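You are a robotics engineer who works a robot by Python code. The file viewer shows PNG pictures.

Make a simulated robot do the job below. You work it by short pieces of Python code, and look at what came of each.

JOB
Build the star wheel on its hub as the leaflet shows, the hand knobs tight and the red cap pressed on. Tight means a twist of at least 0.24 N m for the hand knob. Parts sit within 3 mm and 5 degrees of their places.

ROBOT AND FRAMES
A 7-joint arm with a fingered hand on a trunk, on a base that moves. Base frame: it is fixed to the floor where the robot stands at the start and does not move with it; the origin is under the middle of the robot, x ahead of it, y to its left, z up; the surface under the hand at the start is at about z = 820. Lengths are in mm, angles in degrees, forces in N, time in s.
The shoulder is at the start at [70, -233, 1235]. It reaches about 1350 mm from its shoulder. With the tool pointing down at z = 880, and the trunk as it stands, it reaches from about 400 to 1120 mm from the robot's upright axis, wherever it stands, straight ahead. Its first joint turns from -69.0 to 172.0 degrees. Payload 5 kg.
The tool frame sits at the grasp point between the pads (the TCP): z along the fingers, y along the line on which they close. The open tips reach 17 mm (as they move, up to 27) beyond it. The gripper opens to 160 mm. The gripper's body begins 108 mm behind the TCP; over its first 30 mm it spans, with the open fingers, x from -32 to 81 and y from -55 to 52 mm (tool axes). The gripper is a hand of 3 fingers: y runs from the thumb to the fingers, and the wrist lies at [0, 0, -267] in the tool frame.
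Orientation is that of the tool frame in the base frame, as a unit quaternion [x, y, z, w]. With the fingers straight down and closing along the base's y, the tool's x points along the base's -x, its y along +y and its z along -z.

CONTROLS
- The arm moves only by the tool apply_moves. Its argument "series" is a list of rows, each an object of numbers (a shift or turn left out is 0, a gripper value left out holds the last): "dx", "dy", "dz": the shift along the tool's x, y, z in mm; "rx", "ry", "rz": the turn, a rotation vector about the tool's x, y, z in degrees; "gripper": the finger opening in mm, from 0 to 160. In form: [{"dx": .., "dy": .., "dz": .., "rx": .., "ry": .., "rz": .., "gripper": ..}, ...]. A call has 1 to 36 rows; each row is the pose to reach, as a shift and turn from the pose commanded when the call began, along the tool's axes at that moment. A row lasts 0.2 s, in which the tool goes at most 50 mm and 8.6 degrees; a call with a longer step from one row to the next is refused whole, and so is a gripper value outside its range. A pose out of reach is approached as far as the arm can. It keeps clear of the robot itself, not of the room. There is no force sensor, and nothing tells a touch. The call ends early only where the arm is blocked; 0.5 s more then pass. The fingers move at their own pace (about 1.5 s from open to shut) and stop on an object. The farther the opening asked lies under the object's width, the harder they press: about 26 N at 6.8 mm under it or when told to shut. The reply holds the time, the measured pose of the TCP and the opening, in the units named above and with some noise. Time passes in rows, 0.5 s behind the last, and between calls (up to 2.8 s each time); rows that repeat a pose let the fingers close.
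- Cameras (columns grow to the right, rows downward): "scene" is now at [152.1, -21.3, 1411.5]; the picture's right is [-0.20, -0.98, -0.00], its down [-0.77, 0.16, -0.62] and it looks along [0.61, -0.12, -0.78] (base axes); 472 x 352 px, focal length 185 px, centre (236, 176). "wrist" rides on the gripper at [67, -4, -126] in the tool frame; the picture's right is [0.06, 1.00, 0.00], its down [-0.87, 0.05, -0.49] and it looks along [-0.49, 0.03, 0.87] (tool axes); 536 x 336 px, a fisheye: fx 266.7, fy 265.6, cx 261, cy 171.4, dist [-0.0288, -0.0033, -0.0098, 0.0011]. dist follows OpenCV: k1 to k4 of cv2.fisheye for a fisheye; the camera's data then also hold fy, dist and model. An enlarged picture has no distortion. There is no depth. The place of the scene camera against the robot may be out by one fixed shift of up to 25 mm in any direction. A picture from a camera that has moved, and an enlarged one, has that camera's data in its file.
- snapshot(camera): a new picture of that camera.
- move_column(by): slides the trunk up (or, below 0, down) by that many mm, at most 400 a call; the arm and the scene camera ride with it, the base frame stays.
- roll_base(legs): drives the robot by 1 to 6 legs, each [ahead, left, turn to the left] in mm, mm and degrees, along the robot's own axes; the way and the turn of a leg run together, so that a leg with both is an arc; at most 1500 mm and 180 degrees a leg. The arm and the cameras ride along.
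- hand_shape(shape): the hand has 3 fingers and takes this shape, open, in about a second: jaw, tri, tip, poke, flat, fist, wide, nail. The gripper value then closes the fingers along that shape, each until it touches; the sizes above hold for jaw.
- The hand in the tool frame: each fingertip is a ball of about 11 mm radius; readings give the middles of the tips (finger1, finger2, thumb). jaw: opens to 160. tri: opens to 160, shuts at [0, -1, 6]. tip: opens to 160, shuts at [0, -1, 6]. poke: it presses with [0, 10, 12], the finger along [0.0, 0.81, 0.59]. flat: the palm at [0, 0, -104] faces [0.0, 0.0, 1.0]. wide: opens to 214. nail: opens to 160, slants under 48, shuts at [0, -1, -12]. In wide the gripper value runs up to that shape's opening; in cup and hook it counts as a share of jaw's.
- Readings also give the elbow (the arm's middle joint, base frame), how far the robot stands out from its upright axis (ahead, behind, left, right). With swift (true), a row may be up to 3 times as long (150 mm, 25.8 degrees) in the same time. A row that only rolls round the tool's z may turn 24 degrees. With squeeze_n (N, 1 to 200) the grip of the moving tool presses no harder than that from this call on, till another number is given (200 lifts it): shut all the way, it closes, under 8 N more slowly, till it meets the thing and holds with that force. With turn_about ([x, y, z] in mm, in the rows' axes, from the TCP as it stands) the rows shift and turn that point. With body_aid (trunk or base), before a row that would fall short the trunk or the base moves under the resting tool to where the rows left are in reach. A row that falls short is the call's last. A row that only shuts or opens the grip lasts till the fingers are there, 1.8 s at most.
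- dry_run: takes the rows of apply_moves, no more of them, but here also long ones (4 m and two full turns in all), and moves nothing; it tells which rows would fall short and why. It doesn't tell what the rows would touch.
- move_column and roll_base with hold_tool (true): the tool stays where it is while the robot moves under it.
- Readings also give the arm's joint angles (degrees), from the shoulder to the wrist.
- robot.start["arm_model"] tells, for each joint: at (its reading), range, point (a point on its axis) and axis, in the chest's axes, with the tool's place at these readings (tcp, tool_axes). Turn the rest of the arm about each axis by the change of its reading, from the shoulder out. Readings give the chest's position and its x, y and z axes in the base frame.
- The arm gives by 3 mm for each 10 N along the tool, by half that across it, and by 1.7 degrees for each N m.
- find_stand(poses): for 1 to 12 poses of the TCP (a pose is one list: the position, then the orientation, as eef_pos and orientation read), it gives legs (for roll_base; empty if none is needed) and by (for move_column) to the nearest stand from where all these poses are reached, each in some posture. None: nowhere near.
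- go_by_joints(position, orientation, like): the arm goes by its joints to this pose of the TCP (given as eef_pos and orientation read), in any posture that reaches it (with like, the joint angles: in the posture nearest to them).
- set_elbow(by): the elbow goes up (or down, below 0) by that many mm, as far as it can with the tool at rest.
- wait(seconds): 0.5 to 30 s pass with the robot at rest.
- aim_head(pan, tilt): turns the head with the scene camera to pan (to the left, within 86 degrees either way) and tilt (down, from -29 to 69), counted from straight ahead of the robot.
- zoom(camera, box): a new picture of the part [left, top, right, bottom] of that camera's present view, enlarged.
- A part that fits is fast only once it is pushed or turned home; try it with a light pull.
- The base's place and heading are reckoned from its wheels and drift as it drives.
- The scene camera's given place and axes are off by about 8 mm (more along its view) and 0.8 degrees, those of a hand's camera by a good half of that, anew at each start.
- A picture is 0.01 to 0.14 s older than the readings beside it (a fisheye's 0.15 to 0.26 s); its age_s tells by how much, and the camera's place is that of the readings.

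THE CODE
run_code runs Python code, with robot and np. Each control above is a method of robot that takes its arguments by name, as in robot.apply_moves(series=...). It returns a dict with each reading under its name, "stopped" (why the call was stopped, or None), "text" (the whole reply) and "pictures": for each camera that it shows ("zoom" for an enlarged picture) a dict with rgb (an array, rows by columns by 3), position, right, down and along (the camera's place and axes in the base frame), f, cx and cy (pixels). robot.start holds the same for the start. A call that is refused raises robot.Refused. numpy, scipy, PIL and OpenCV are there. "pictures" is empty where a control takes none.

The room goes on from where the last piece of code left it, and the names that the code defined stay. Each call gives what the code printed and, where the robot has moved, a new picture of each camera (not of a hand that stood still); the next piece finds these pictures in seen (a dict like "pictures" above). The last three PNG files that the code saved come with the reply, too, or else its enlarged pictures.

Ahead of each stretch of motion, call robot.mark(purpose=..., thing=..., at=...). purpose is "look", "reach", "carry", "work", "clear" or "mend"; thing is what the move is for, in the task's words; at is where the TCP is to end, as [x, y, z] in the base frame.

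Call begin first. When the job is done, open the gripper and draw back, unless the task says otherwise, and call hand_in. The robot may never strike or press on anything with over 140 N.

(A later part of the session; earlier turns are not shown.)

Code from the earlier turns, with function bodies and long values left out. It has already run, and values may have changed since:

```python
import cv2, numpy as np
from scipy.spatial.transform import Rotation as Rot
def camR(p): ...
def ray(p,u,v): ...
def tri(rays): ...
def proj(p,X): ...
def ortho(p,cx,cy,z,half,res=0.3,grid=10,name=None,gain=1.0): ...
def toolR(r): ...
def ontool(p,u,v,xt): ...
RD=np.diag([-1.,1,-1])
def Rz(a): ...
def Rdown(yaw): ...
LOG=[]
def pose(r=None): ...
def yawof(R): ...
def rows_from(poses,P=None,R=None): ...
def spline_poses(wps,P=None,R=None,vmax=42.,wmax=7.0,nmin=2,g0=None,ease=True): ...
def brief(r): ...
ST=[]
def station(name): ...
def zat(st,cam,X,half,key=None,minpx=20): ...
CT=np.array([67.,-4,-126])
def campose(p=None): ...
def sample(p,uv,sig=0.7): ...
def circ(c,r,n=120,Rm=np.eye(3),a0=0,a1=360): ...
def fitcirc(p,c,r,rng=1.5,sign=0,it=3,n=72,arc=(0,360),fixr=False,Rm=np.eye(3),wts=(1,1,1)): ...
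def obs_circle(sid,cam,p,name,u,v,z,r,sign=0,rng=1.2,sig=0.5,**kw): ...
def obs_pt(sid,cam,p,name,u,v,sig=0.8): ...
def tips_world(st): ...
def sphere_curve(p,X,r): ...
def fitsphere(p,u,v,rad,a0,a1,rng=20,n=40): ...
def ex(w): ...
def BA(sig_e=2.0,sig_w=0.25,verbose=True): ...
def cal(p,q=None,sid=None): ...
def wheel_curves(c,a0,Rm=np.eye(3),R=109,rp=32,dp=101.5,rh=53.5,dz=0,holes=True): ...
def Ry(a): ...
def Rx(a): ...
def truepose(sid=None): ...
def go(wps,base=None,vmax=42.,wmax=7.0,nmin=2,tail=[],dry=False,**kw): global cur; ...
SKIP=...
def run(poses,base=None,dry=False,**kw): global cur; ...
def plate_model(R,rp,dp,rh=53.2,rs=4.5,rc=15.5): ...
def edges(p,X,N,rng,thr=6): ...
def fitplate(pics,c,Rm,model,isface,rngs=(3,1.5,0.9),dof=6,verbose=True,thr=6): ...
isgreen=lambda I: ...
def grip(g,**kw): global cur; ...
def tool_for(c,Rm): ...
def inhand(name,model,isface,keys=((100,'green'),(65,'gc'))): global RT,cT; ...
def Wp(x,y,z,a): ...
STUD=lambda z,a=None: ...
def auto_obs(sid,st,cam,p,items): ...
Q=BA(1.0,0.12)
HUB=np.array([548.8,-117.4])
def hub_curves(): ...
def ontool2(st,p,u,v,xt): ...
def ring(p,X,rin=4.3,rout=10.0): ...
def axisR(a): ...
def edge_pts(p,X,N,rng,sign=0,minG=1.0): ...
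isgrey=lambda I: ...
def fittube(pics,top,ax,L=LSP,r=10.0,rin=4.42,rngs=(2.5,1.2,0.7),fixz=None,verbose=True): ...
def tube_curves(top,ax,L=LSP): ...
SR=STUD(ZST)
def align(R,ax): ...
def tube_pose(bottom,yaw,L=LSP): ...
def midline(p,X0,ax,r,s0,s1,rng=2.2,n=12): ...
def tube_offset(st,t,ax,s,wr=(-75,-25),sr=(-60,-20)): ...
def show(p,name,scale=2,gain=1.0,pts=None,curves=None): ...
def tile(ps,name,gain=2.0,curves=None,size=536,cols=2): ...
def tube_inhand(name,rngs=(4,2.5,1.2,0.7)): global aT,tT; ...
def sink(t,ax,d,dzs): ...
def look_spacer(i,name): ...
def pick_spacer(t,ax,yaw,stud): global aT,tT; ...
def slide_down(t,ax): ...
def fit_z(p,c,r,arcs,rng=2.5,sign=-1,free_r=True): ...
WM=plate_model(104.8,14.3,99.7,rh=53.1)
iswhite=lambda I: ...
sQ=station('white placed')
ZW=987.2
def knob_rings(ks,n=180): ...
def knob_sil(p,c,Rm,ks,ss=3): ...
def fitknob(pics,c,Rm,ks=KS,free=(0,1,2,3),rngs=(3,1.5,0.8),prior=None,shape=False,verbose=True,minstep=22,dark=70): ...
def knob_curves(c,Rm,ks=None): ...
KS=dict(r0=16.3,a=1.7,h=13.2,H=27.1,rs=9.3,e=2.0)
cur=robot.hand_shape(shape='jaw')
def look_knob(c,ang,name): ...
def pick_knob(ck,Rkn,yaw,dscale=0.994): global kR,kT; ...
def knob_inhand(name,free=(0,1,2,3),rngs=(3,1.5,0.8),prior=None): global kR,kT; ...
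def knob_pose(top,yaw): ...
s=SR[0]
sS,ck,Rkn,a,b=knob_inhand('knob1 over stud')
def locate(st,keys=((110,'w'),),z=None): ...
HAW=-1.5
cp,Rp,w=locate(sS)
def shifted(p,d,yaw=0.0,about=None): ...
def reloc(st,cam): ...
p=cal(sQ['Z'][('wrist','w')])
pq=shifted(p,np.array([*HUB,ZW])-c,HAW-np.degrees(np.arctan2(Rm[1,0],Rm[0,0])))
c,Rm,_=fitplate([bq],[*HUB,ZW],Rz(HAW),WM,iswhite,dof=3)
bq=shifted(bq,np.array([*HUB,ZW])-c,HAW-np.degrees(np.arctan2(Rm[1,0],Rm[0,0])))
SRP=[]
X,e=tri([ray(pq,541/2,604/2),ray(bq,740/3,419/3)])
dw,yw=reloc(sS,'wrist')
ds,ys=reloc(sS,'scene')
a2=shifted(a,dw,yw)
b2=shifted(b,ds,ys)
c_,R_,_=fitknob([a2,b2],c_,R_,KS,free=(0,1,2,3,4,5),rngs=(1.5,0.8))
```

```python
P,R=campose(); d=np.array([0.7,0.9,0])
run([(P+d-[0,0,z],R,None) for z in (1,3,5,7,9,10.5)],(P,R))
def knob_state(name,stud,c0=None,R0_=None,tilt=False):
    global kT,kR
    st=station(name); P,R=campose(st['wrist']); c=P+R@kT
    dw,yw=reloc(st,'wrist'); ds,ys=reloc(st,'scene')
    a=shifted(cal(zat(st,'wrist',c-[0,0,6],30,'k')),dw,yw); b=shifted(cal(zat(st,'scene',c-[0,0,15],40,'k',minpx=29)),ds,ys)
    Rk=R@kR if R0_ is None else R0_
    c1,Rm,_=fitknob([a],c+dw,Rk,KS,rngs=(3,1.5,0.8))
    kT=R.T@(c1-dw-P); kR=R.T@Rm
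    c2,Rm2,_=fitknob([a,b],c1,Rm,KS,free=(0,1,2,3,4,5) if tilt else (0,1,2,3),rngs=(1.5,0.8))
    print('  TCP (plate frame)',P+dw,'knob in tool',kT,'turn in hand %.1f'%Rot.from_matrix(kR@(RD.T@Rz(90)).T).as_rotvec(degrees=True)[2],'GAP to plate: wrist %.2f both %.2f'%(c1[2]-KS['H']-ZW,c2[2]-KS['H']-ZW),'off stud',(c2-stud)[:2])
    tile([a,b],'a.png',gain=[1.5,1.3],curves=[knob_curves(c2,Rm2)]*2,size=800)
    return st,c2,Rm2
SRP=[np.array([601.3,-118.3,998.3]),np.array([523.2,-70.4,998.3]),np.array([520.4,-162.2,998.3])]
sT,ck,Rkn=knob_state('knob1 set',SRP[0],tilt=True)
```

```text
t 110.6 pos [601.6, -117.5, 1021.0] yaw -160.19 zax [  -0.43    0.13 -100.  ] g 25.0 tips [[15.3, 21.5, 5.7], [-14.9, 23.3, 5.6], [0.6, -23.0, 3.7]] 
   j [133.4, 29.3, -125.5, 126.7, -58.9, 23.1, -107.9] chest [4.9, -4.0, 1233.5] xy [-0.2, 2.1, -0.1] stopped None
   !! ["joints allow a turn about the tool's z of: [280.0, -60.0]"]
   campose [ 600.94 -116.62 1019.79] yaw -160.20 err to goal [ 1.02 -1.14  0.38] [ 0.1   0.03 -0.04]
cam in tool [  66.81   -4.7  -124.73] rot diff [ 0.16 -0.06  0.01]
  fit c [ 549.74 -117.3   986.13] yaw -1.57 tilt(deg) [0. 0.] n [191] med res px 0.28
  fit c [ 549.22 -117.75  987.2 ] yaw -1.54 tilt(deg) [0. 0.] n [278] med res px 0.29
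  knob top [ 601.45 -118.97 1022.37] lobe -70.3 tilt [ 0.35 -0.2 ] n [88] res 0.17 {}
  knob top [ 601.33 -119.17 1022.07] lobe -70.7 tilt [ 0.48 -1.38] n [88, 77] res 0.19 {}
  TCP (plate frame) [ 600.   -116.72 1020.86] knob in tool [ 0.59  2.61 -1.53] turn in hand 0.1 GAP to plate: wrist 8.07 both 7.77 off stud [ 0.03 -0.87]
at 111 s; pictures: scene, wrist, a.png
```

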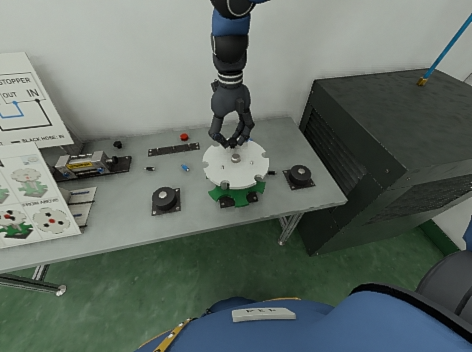

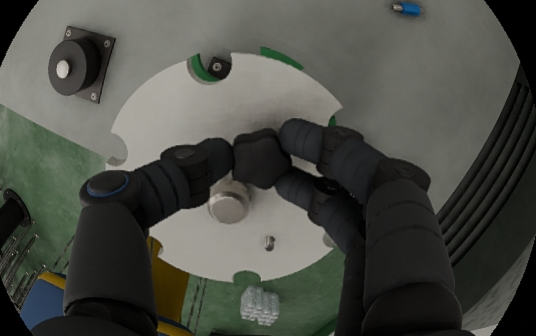

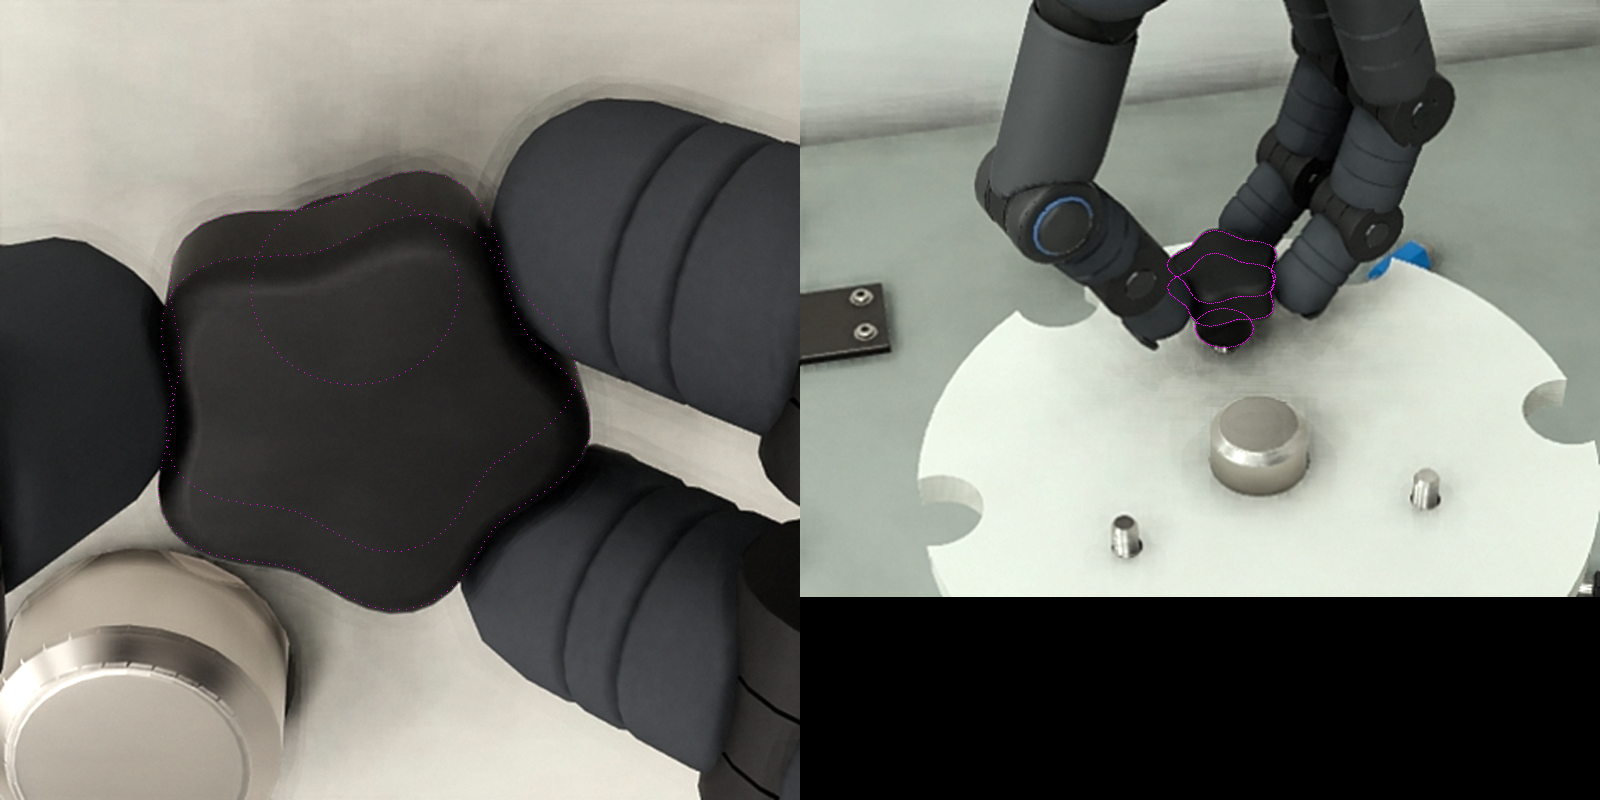

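```python
P,R=campose(); d=np.array([0.0,0.6,0])
run([(P+d-[0,0,z],R,None) for z in (1.5,3,4.5)],(P,R))
sT,ck,Rkn=knob_state('knob1 set2',SRP[0],tilt=True)
```

```text
t 111.4 pos [600.4, -117.3, 1018.5] yaw -160.08 zax [  -0.39   -0.07 -100.  ] g 25.1 tips [[15.3, 21.5, 5.7], [-14.9, 23.3, 5.6], [0.6, -23.0, 3.7]] 
   j [133.1, 29.1, -125.5, 126.7, -58.9, 22.7, -107.7] chest [4.1, -4.2, 1232.5] xy [-0.2, 2.1, -0.1] stopped None
   !! ["joints allow a turn about the tool's z of: [280.0, -60.0]"]
   campose [ 599.63 -116.11 1018.67] yaw -160.21 err to goal [-1.31 -0.09  3.38] [-0.27 -0.04 -0.01]
cam in tool [  66.89   -5.23 -126.06] rot diff [ 0.   -0.09  0.13]
  fit c [ 548.14 -117.55  988.09] yaw -1.57 tilt(deg) [0. 0.] n [190] med res px 0.26
  fit c [ 549.2  -117.88  987.2 ] yaw -1.54 tilt(deg) [0. 0.] n [274] med res px 0.29
  knob top [ 601.73 -118.15 1019.47] lobe -70.8 tilt [0.31 0.07] n [88] res 0.09 {}
  knob top [ 601.62 -118.05 1019.35] lobe -70.3 tilt [-0.15  1.2 ] n [86, 74] res 0.24 {}
  TCP (plate frame) [ 600.29 -115.96 1017.78] knob in tool [ 0.6   2.55 -1.7 ] turn in hand 0.6 GAP to plate: wrist 5.17 both 5.05 off stud [0.32 0.25]
at 111 s; pictures: scene, wrist, a.png
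```

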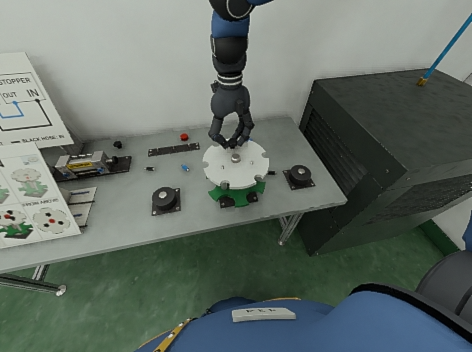

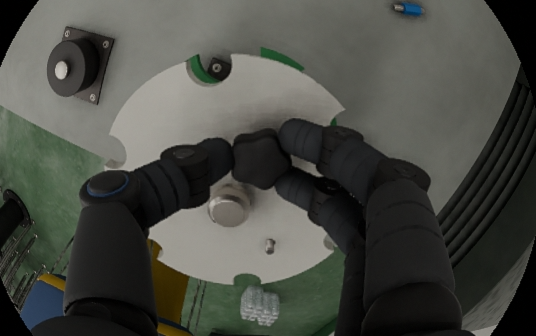

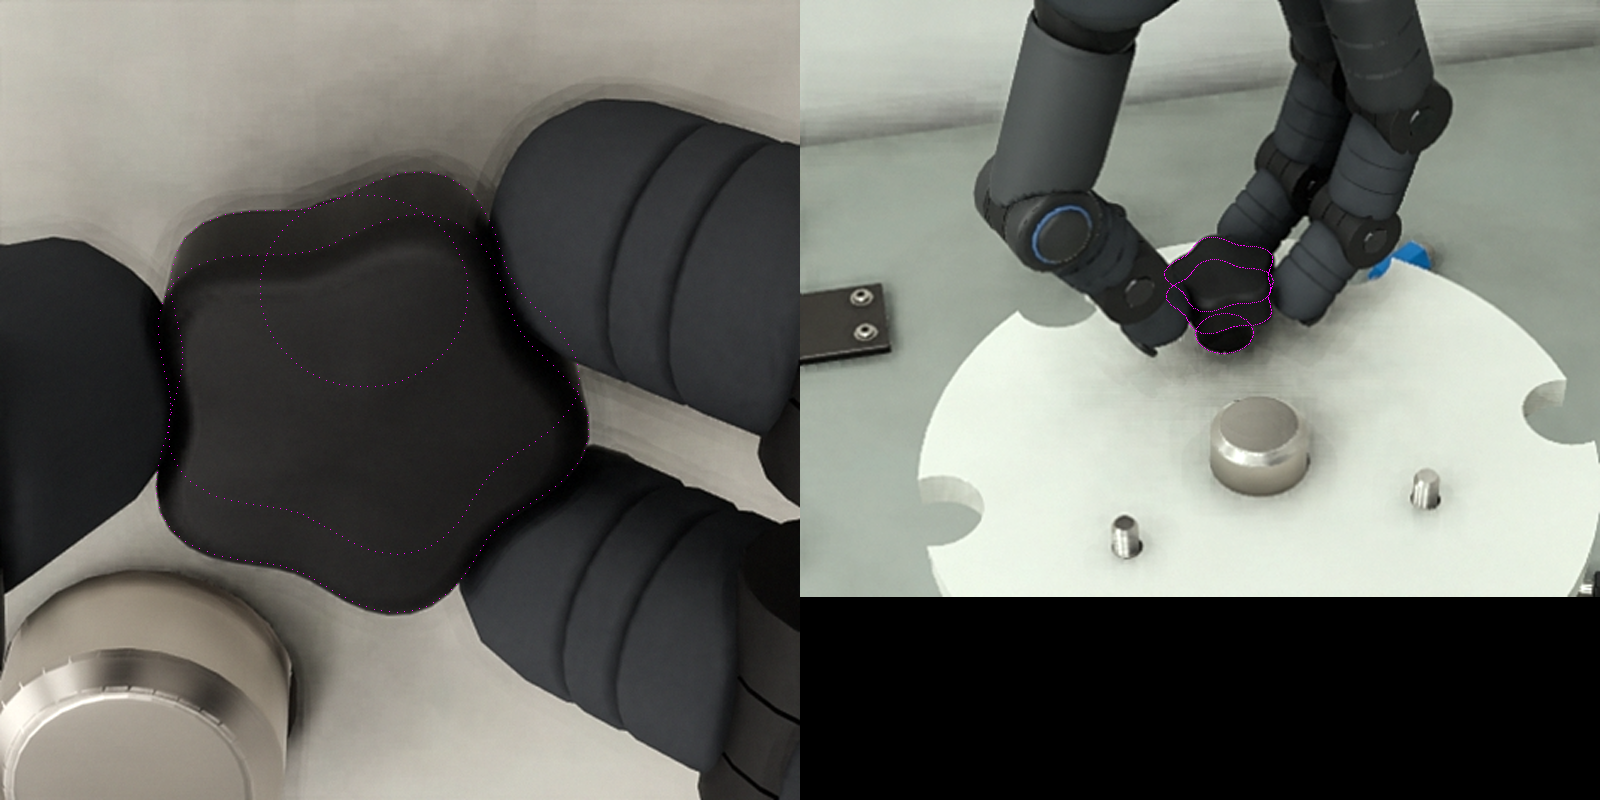

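```python
def twist(total,dz=0.0,step=20.,tail=[],**kw):
    global cur
    n=max(1,int(np.ceil(abs(total)/step+ (0.9 if abs(total)>2*step else 0)))); v=np.ones(n)
    if n>=3: v[0]=0.6; v[-1]=0.5
    f=np.cumsum(v)/v.sum()
    rows=[dict(rz=round(float(total*x),2),dz=round(float(dz*x),3)) for x in f]
    rows+=[dict(rows[-1],**t) for t in tail]
    cur=robot.apply_moves(series=rows,turn_about=[float(round(kT[0],2)),float(round(kT[1],2)),0.0],**kw); LOG.append(cur); brief(cur)
    extra=[l for l in cur['text'].split('\n') if l.split(':')[0] not in SKIP]
    if extra: print('   !!',extra)
robot.mark(purpose='work',thing='first hand knob',at=[601,-118,1014])
try: twist(180,0.8)
except robot.Refused as e:
    print('refused',e); twist(180,0.8,swift=True)
sT,ck,Rkn=knob_state('knob1 t180',SRP[0],tilt=True)
```

```text
t 113.8 pos [602.4, -121.5, 1017.2] yaw 20.15 zax [  -0.2    -0.03 -100.  ] g 24.6 tips [[15.1, 22.1, 4.9], [-14.8, 22.0, 6.8], [-0.1, -23.0, 4.4]] 
   j [126.3, 32.9, -116.7, 126.2, -67.9, 20.9, 70.1] chest [3.6, -6.5, 1235.8] xy [-0.2, 2.1, -0.1] stopped None
   !! ["joints allow a turn about the tool's z of: [100.0, -240.0]"]
cam in tool [  66.57   -3.63 -125.77] rot diff [ 0.   -0.12  0.02]
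  fit c [ 549.5  -114.89  986.44] yaw -4.65 tilt(deg) [0. 0.] n [254] med res px 0.22
  fit c [ 549.25 -117.68  987.2 ] yaw -1.50 tilt(deg) [0. 0.] n [278] med res px 0.28
  knob top [ 600.77 -119.1  1019.94] lobe 113.2 tilt [-0.   -0.02] n [81] res 0.15 {}
  knob top [ 601.04 -119.27 1019.79] lobe 114.2 tilt [ 1.43 -2.  ] n [84, 68] res 0.31 {}
  TCP (plate frame) [ 602.23 -123.46 1017.87] knob in tool [-0.13  4.6  -2.07] turn in hand -3.0 GAP to plate: wrist 5.64 both 5.49 off stud [-0.26 -0.97]
at 114 s; pictures: scene, wrist, a.png
```

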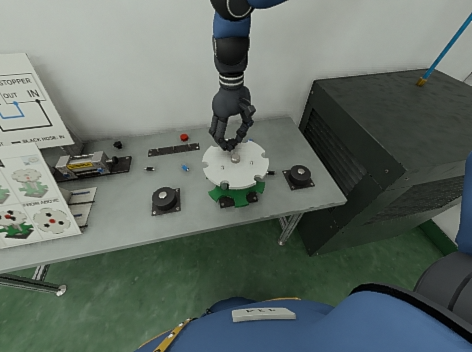

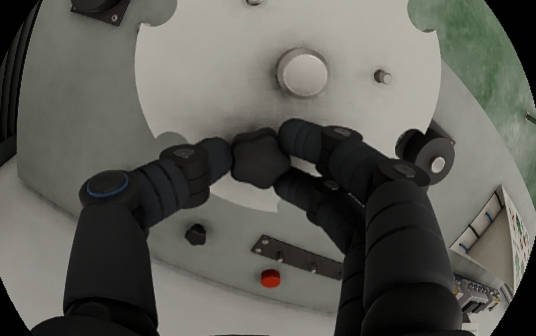

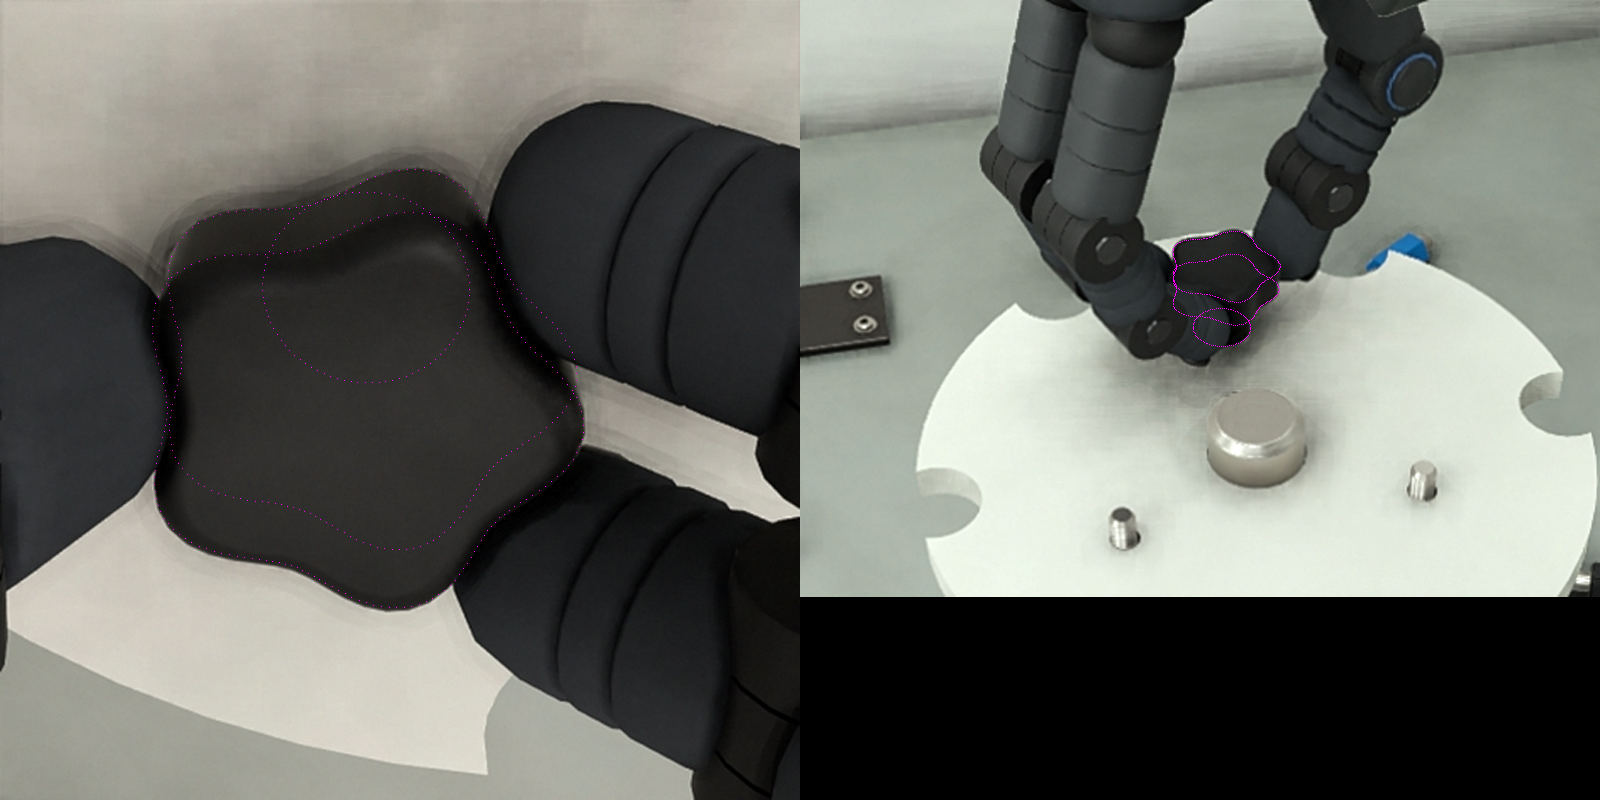

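```python
def knob_state(name,stud,R0_=None,tilt=False):
    global kT,kR
    st=station(name); P,R=campose(st['wrist']); c=P+R@kT
    dw,yw=reloc(st,'wrist'); ds,ys=reloc(st,'scene')
    a0=cal(zat(st,'wrist',c-[0,0,6],30,'k')); a=shifted(a0,dw,yw); b=shifted(cal(zat(st,'scene',c-[0,0,15],40,'k',minpx=29)),ds,ys)
    Rk=R@kR if R0_ is None else R0_
    c1,Rm,_=fitknob([a0],c,Rk,KS,rngs=(3,1.5,0.8),verbose=False)
    kT=R.T@(c1-P); kR=R.T@Rm; o=np.array([*HUB,ZW]); c1=Rz(yw)@(c1+dw-o)+o; Rm=Rz(yw)@Rm
    c2,Rm2,_=fitknob([a,b],c1,Rm,KS,free=(0,1,2,3,4,5) if tilt else (0,1,2,3),rngs=(1.5,0.8))
    print('  age',st['wrist']['age_s'],'TCP (plate frame)',Rz(yw)@(P+dw-o)+o,'knob in tool',kT,'turn in hand %.1f'%Rot.from_matrix(kR@(RD.T@Rz(90)).T).as_rotvec(degrees=True)[2],'GAP to plate: wrist %.2f both %.2f'%(c1[2]-KS['H']-ZW,c2[2]-KS['H']-ZW),'off stud',(c2-stud)[:2])
    tile([a,b],'a.png',gain=[1.5,1.3],curves=[knob_curves(c2,Rm2)]*2,size=800)
    return st,c2,Rm2
kT=np.array([0.6,2.55,-1.7]); kR=RD.T@Rz(90)
sT,ck,Rkn=knob_state('knob1 t180b',SRP[0],tilt=True)
print(seen['wrist']['age_s'],seen['wrist']['position'],sT['wrist']['position'])
```

```text
cam in tool [  66.57   -3.63 -125.77] rot diff [ 0.   -0.12  0.02]
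  fit c [ 549.52 -114.91  986.41] yaw -4.67 tilt(deg) [0. 0.] n [246] med res px 0.21
  fit c [ 549.24 -117.68  987.2 ] yaw -1.50 tilt(deg) [0. 0.] n [278] med res px 0.29
  knob top [ 601.   -119.27 1019.86] lobe 114.3 tilt [ 1.55 -2.14] n [87, 68] res 0.31 {}
  age 0.184 TCP (plate frame) [ 602.47 -120.48 1017.9 ] knob in tool [ 1.02  1.97 -2.07] turn in hand 0.1 GAP to plate: wrist 5.67 both 5.56 off stud [-0.3  -0.97]
0.184 [ 541.4 -147.8 1143.1] [ 541.4 -147.8 1143.1]
at 114 s; pictures: a.png
```

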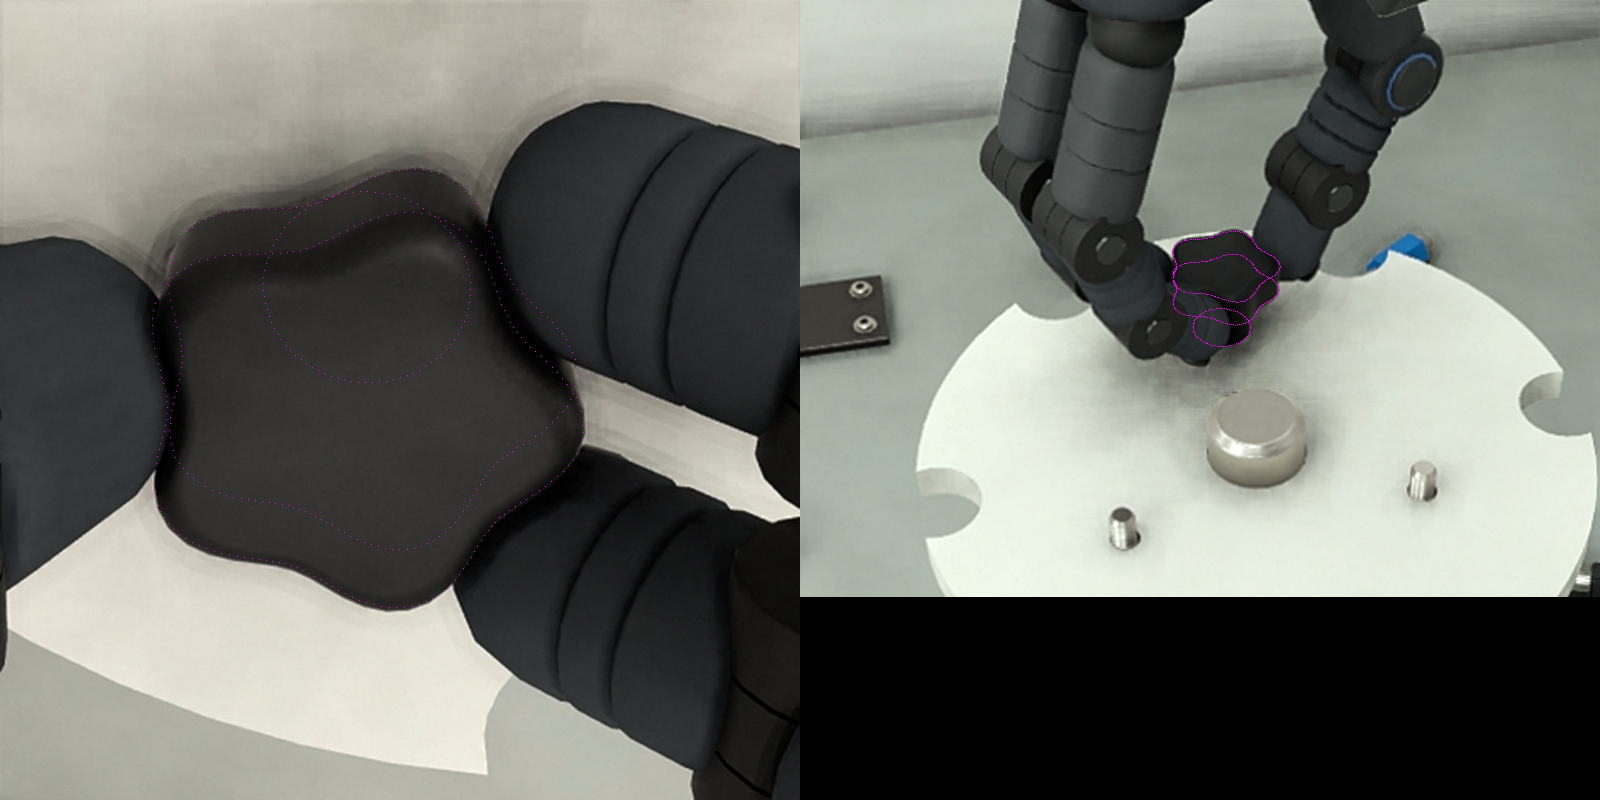

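```python
def scene_height(st,stud,ang,z0=1019.5):
    p=cal(st['Z'][('scene','plate')]); c,Rm,_=fitplate([p],[*HUB,ZW],Rz(HAW),WM,iswhite,dof=3,verbose=False)
    b=shifted(cal(st['Z'][('scene','k')]),np.array([*HUB,ZW])-c,HAW-np.degrees(np.arctan2(Rm[1,0],Rm[0,0])))
    c,Rm,_=fitknob([b],[*stud[:2],z0],Rz(ang),KS,free=(1,2,3),rngs=(2.5,1.2,0.8),verbose=False)
    print('  scene: gap %.2f  y off %.2f lobe %.1f'%(c[2]-KS['H']-ZW,c[1]-stud[1],np.degrees(np.arctan2(Rm[1,0],Rm[0,0]))))
    return b,c,Rm
sts={s['name']:s for s in ST}
o=[scene_height(sts[n],SRP[0],a_,z) for n,a_,z in (('knob1 set',-70,1022),('knob1 set2',-70,1019.5),('knob1 t180b',111,1019.5))]
def crop(p,X,half):
    uv=proj(p,X)[0]; q=dict(p); x0,y0=int(uv[0]-half),int(uv[1]-half); q={k:v for k,v in p.items() if not k.startswith('_')}; q['rgb']=p['rgb'][y0:y0+2*half,x0:x0+2*half]; q['cx']=p['cx']-x0; q['cy']=p['cy']-y0; return q
tile([crop(b,SRP[0]+[0,0,8],55) for b,_,_ in o],'a.png',gain=2.2,curves=[knob_curves(c,Rm) for _,c,Rm in o],size=550,cols=3)
```

```text
scene: gap 7.53  y off -0.70 lobe -71.5
  scene: gap 5.37  y off -0.34 lobe -69.8
  scene: gap 4.73  y off -0.28 lobe 111.5
at 114 s; pictures: a.png
```

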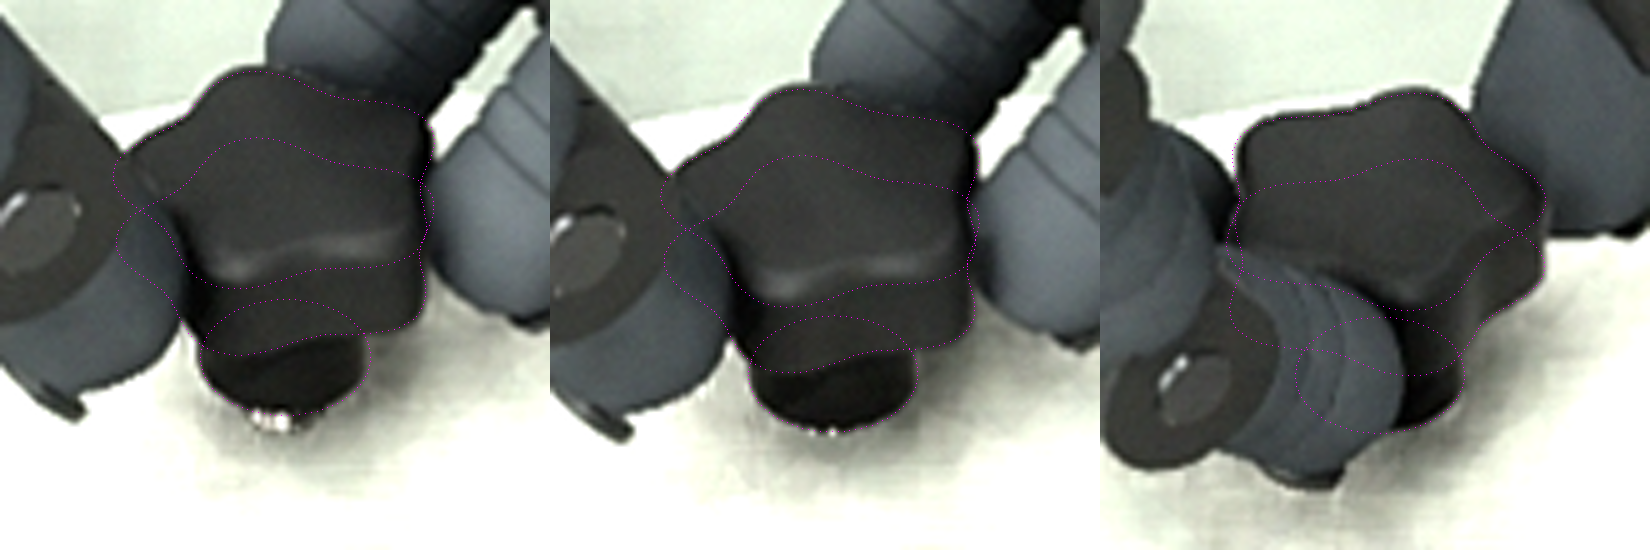

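```python
def prof(total,step=23.5):
    n=2
    while True:
        v=np.ones(n); v[0]=0.6; v[-1]=0.4
        if abs(total)/v.sum()<=step: return np.cumsum(v)/v.sum()
        n+=1
def send(rows,about=None,**kw):
    global cur
    about=about if about is not None else kT
    rows=[{k:round(float(v),3) for k,v in r.items()} for r in rows]
    cur=robot.apply_moves(series=rows,turn_about=[float(round(about[0],2)),float(round(about[1],2)),0.0],**kw); LOG.append(cur); brief(cur)
    extra=[l for l in cur['text'].split('\n') if l.split(':')[0] not in SKIP]
    if extra: print('   !!',extra)
def stroke_rows(total,dz,r0=0,z0=0): return [dict(rz=r0+total*x,dz=z0+dz*x) for x in prof(total)]
def rewind_rows(back,r0,z0,z1,lift=9,op=42):
    rows=[dict(rz=r0,dz=z0,gripper=op),dict(rz=r0-6,dz=z0-lift*0.6)]
    f=prof(back-6); n=len(f)
    for i,x in enumerate(f):
        z=z0-lift if i<n-2 else (z1-0.45*lift if i==n-2 else z1)
        rows.append(dict(rz=r0-6-(back-6)*x,dz=z))
    return rows
kT=np.array([0.7,2.3,-2.0])
rows=stroke_rows(94,0.6); rows+=rewind_rows(288,94,0.6,-2.0)
rows.append(dict(rows[-1]))
try: send(rows)
except robot.Refused as e: print('refused',e)
def knob_free(name,stud,ang,gap):
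    st=station(name); P,R=campose(st['wrist']); c=np.r_[stud[:2],ZW+KS['H']+gap]
    dw,yw=reloc(st,'wrist'); zat(st,'scene',[*HUB,ZW],100,'plate'); zat(st,'scene',c-[0,0,15],40,'k',minpx=29)
    a=shifted(cal(zat(st,'wrist',c-[0,0,6],30,'k')),dw,yw)
    c1,Rm,_=fitknob([a],c,Rz(ang),KS,rngs=(3,1.5,0.8)); o=np.array([*HUB,ZW]); Pp=Rz(yw)@(P+dw-o)+o; Rp=Rz(yw)@R
    b,c2,Rm2=scene_height(st,stud,np.degrees(np.arctan2(Rm[1,0],Rm[0,0])),c[2])
    kt=Rp.T@(c1-Pp); turn=(Rot.from_matrix(Rp.T@Rm@(RD.T@Rz(90)).T).as_rotvec(degrees=True)[2]+36)%72-36
    print('  wrist gap %.2f'%(c1[2]-KS['H']-ZW),'off stud',(c1-stud)[:2],'knob in tool',kt,'turn in hand %.1f'%turn,'hand yaw %.1f'%yawof(Rp))
    tile([a,crop(b,stud+[0,0,8],70)],'a.png',gain=[1.5,1.8],curves=[knob_curves(c1,Rm),knob_curves(c2,Rm2)],size=700)
    return kt,turn,c2[2]-KS['H']-ZW
kt,turn,gap=knob_free('knob1 free1',SRP[0],yawof(campose()[1])+90,4.4)
```

```text
refused row 8 steps farther than a row can; nothing moved
cam in tool [  66.57   -3.63 -125.77] rot diff [ 0.   -0.12  0.02]
  fit c [ 549.51 -114.89  986.44] yaw -4.66 tilt(deg) [0. 0.] n [255] med res px 0.23
  knob top [ 600.76 -119.1  1019.93] lobe 113.2 tilt [0. 0.] n [86] res 0.12 {}
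  scene: gap 4.72  y off -0.26 lobe 111.6
  wrist gap 5.63 off stud [-0.54 -0.8 ] knob in tool [ 1.02  1.97 -2.06] turn in hand 0.1 hand yaw 23.3
at 114 s; pictures: scene, wrist, a.png
```

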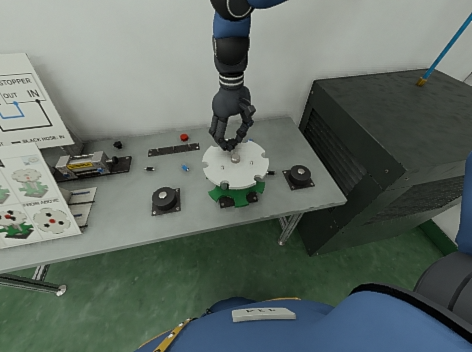

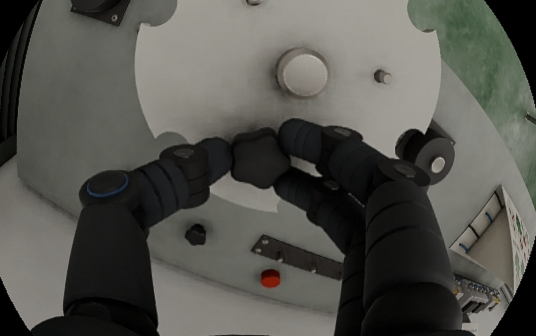

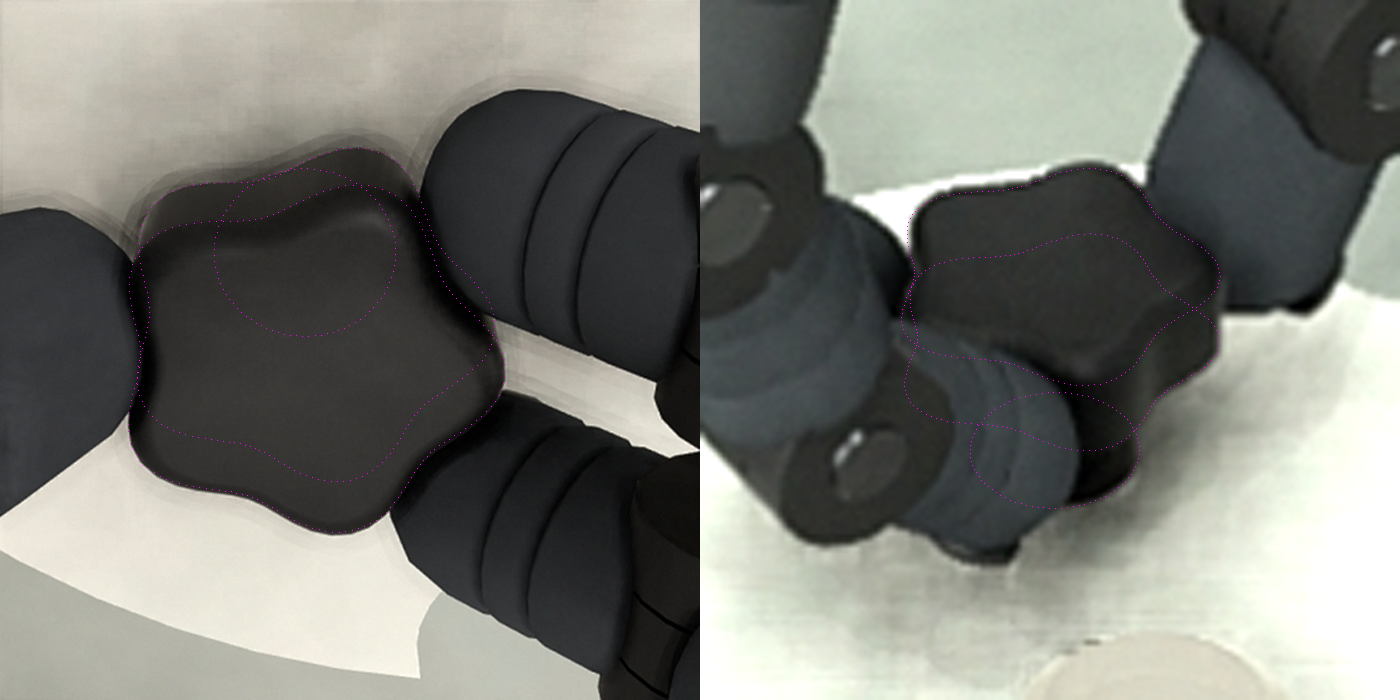

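```python
def rewind_rows(back,r0,z0,z1,lift=9,op=42):
    rows=[dict(rz=r0,dz=z0,gripper=op),dict(rz=r0-8,dz=z0-lift)]
    n=int(np.ceil((back-8-8)/23.8))
    rows+=[dict(rz=r0-8-(back-16)*(i+1)/n,dz=z0-lift) for i in range(n)]
    rows+=[dict(rz=r0-back,dz=z1-2),dict(rz=r0-back,dz=z1)]
    return rows
rows=stroke_rows(94,0.6); rows+=rewind_rows(288,94,0.6,-2.0)
send(rows)
kt,turn,gap=knob_free('knob1 free1',SRP[0],yawof(campose()[1])+90,4.4)
```

```text
t 119.3 pos [600.4, -116.0, 1017.2] yaw -145.92 zax [   0.18   -0.57 -100.  ] g 42.4 tips [[15.4, 31.0, 6.0], [-14.8, 31.0, 5.8], [-0.8, -33.2, 4.6]] 
   j [133.5, 28.8, -126.1, 126.9, -58.4, 22.6, -121.7] chest [5.6, -3.5, 1233.9] xy [-0.2, 2.1, -0.1] stopped None
   !! ["joints allow a turn about the tool's z of: [290.0, -50.0]"]
cam in tool [  66.48   -3.29 -126.34] rot diff [ 0.2  -0.18  0.05]
  fit c [ 549.01 -118.35  985.89] yaw -1.11 tilt(deg) [0. 0.] n [182] med res px 0.26
  knob top [ 601.77 -118.16 1018.79] lobe -55.9 tilt [0. 0.] n [133] res 0.12 {}
  scene: gap 4.55  y off -0.36 lobe -55.8
  wrist gap 4.49 off stud [0.47 0.14] knob in tool [0.7  2.96 0.26] turn in hand -0.5 hand yaw -146.4
at 119 s; pictures: scene, wrist, a.png
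```

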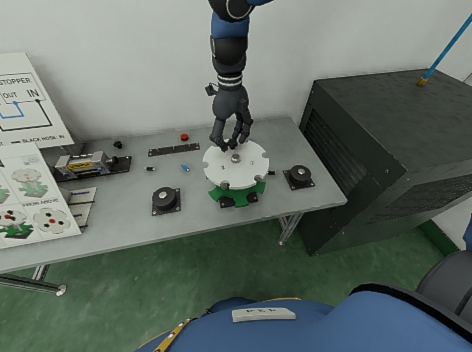

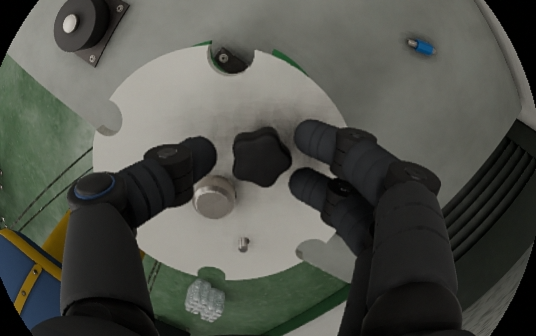

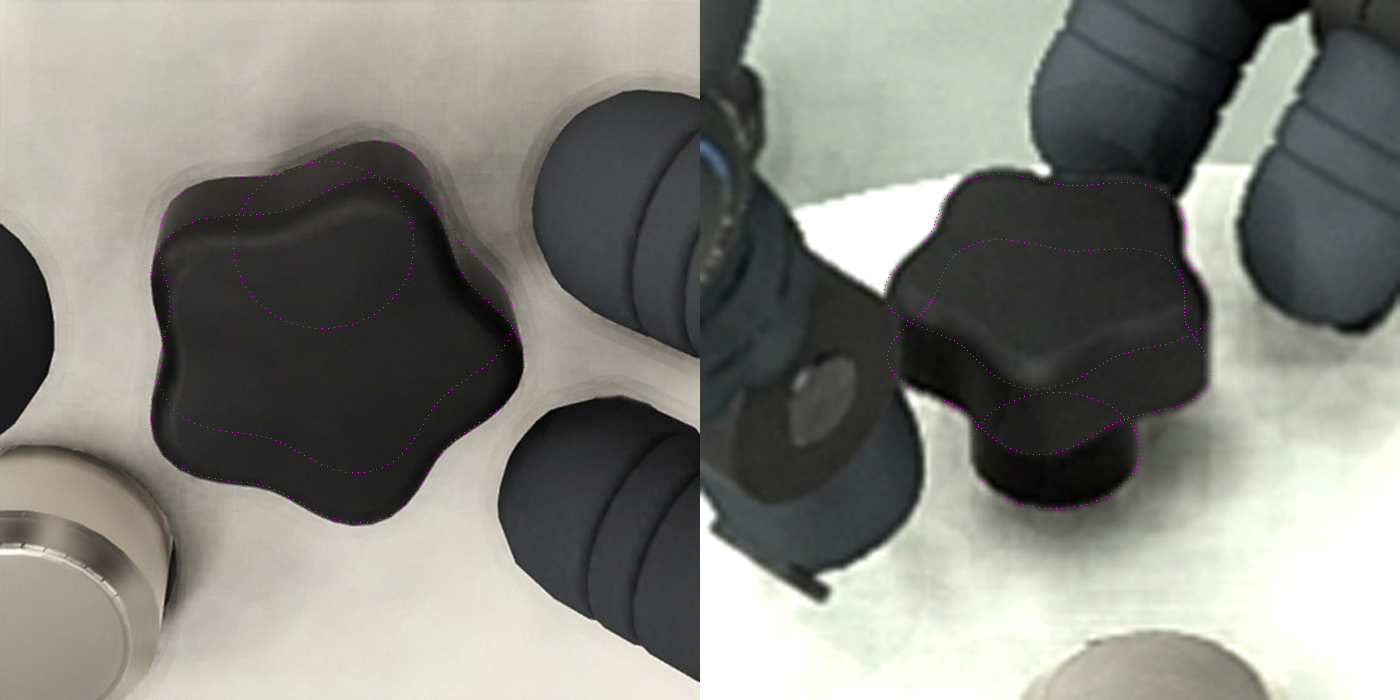

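```python
ABOUT=np.array([0.7,2.4,0])
def cycle(stud,kt,gap,total=288,name='knob',back=288):
    """close, turn, open, wind back; kt: where the knob's top is now in the tool frame"""
    d=np.array([kt[0]-ABOUT[0],kt[1]-ABOUT[1],kt[2]+0.8]); d=np.clip(d,-2,2); dz=1.25*total/360
    if np.abs(d).max()<0.7: d[:]=0
    rows=[dict(rz=0,dz=0,gripper=0)]
    if d.any(): rows=[dict(rz=0,dz=0)]+rows
    rows+=stroke_rows(total,dz)+rewind_rows(back,total,dz,dz)
    for r_ in rows: r_['dx']=d[0]; r_['dy']=d[1]; r_['dz']+=d[2]
    send(rows,about=ABOUT,squeeze_n=20)
    return knob_free(name,stud,yawof(campose()[1])+90,max(gap-dz,0))
for i in range(3):
    kt,turn,gap=cycle(SRP[0],kt,gap,name='knob1 c%d'%i)
    if abs(turn)>4 or gap<1.3 or cur['stopped']: break
```

```text
t 128.2 pos [600.7, -117.5, 1015.4] yaw -146.03 zax [  -0.57   -0.18 -100.  ] g 42.4 tips [[14.3, 32.0, 6.0], [-14.8, 31.0, 5.8], [-0.8, -33.2, 4.6]] 
   j [133.6, 28.8, -126.5, 126.9, -58.0, 22.7, -121.8] chest [5.5, -5.1, 1233.1] xy [-0.2, 2.1, -0.1] stopped None
   !! ["joints allow a turn about the tool's z of: [290.0, -50.0]"]
cam in tool [  65.09   -5.2  -125.87] rot diff [ 0.04 -0.04 -0.02]
  fit c [ 547.23 -117.7   987.68] yaw -1.71 tilt(deg) [0. 0.] n [185] med res px 0.22
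  knob top [ 601.68 -118.18 1017.74] lobe -54.1 tilt [0. 0.] n [129] res 0.10 {}
  scene: gap 3.60  y off -0.42 lobe -54.1
  wrist gap 3.44 off stud [0.38 0.12] knob in tool [ 0.84  1.89 -2.9 ] turn in hand -1.7 hand yaw -145.8
t 136.9 pos [600.7, -117.6, 1015.9] yaw -145.92 zax [  -0.82   -0.04 -100.  ] g 40.6 tips [[14.2, 31.1, 5.4], [-14.8, 31.0, 5.8], [-0.8, -33.2, 4.6]] 
   j [133.5, 28.9, -126.3, 126.9, -58.2, 22.7, -121.9] chest [5.8, -4.1, 1234.7] xy [-0.2, 2.1, -0.1] stopped None
   !! ["joints allow a turn about the tool's z of: [290.0, -50.0]"]
cam in tool [  64.99   -5.47 -125.94] rot diff [-0.08  0.01  0.02]
  fit c [ 548.11 -119.07  986.36] yaw -1.65 tilt(deg) [0. 0.] n [180] med res px 0.28
  knob top [ 601.72 -118.2  1016.82] lobe -52.2 tilt [0. 0.] n [127] res 0.10 {}
  scene: gap 2.58  y off -0.41 lobe -52.3
  wrist gap 2.52 off stud [0.42 0.1 ] knob in tool [ 0.9   3.5  -0.14] turn in hand -3.6 hand yaw -145.8
t 145.8 pos [600.2, -119.0, 1013.8] yaw -146.03 zax [   0.06   -0.19 -100.  ] g 43.6 tips [[14.7, 32.2, 6.5], [-14.8, 31.0, 5.8], [-0.8, -33.2, 4.6]] 
   j [133.1, 29.0, -126.0, 126.9, -58.5, 22.2, -121.9] chest [5.7, -4.2, 1235.2] xy [-0.2, 2.1, -0.1] stopped None
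   !! ["joints allow a turn about the tool's z of: [290.0, -50.0]"]
cam in tool [  68.1    -4.47 -125.85] rot diff [ 0.19 -0.16 -0.1 ]
  fit c [ 548.35 -117.64  986.68] yaw -1.60 tilt(deg) [0. 0.] n [181] med res px 0.26
  knob top [ 601.77 -118.24 1015.86] lobe -50.7 tilt [0. 0.] n [127] res 0.11 {}
  scene: gap 1.56  y off -0.44 lobe -50.5
  wrist gap 1.56 off stud [0.47 0.06] knob in tool [ 0.39  1.04 -1.53] turn in hand -5.1 hand yaw -145.8
at 146 s; pictures: scene, wrist, a.png
```

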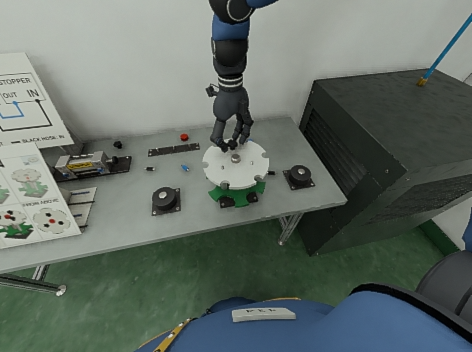

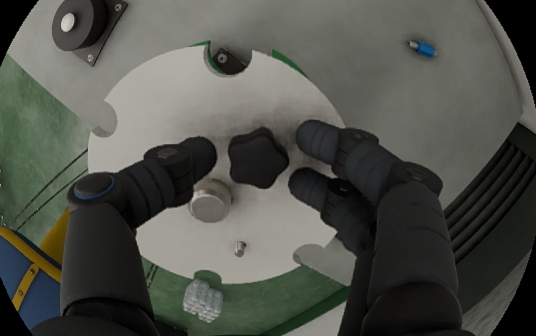

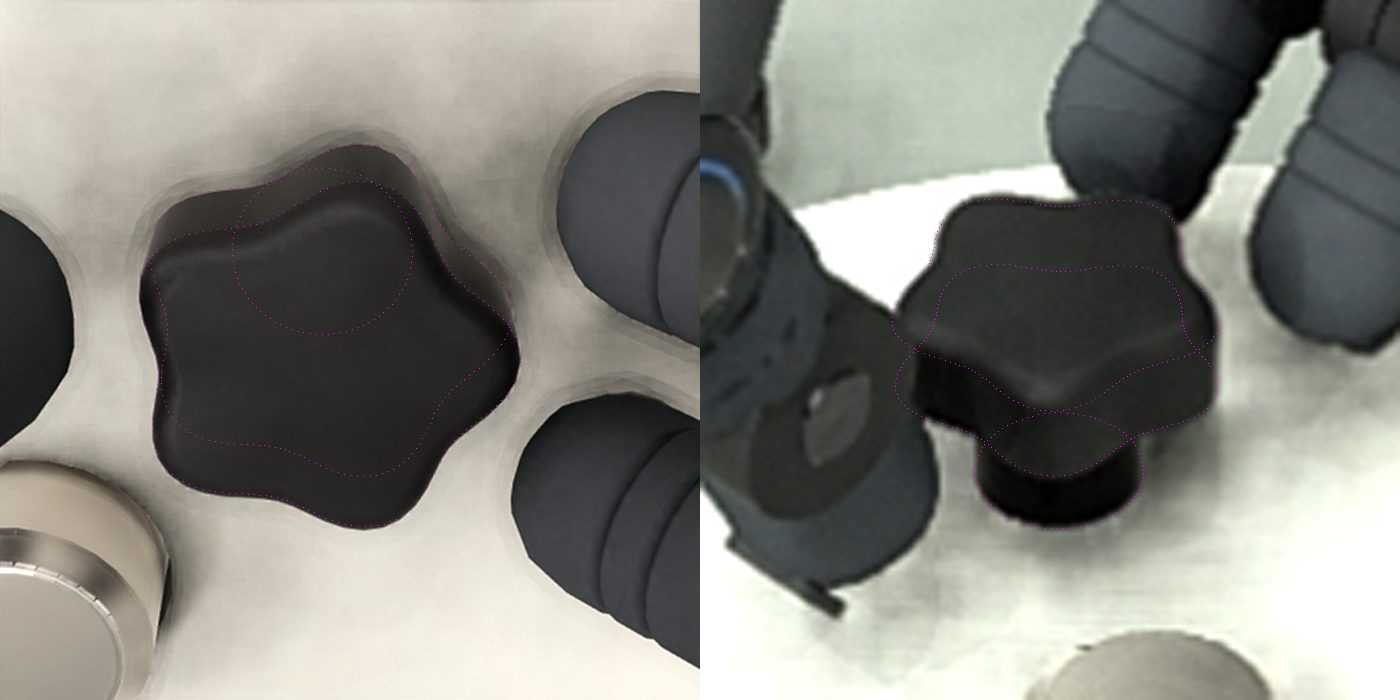

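```python
def cycle(stud,kt,gap,total=288,name='knob',back=288,turn=0):
    d=np.array([kt[0]-ABOUT[0],kt[1]-ABOUT[1],kt[2]+0.8]); d=np.clip(d*0.5,-1.5,1.5); dz=1.25*total/360
    if np.abs(d).max()<0.75: d[:]=0
    if abs(turn)<3: turn=0
    rows=[dict(rz=0,dz=0,gripper=0)]
    if d.any() or turn: rows=[dict(rz=0,dz=0)]+rows
    rows+=stroke_rows(total,dz)+rewind_rows(back,total,dz,dz)
    for r_ in rows: r_['dx']=d[0]; r_['dy']=d[1]; r_['dz']+=d[2]; r_['rz']+=turn
    send(rows,about=ABOUT,squeeze_n=20)
    return knob_free(name,stud,yawof(campose()[1])+90,max(gap-dz,0))
kt,turn,gap=cycle(SRP[0],kt,gap,name='knob1 c3',total=290,turn=turn)
```

```text
t 154.8 pos [600.2, -119.7, 1013.9] yaw -142.91 zax [   0.06   -0.19 -100.  ] g 43.6 tips [[14.7, 32.2, 6.5], [-14.8, 31.0, 5.8], [0.0, -33.2, 3.9]] 
   j [133.2, 29.0, -126.2, 127.0, -58.3, 22.1, -124.9] chest [5.7, -4.3, 1235.0] xy [-0.2, 2.1, -0.1] stopped None
   !! ["joints allow a turn about the tool's z of: [300.0, -50.0]"]
cam in tool [  66.92   -5.65 -125.75] rot diff [ 0.06 -0.12 -0.03]
  fit c [ 547.52 -118.8   987.61] yaw -1.73 tilt(deg) [0. 0.] n [182] med res px 0.25
  knob top [ 601.74 -117.96 1014.79] lobe -51.2 tilt [0. 0.] n [128] res 0.11 {}
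  scene: gap 0.57  y off -0.35 lobe -50.8
  wrist gap 0.49 off stud [0.44 0.34] knob in tool [ 0.62  1.79 -1.42] turn in hand -1.5 hand yaw -142.7
at 155 s; pictures: scene, wrist, a.png
```

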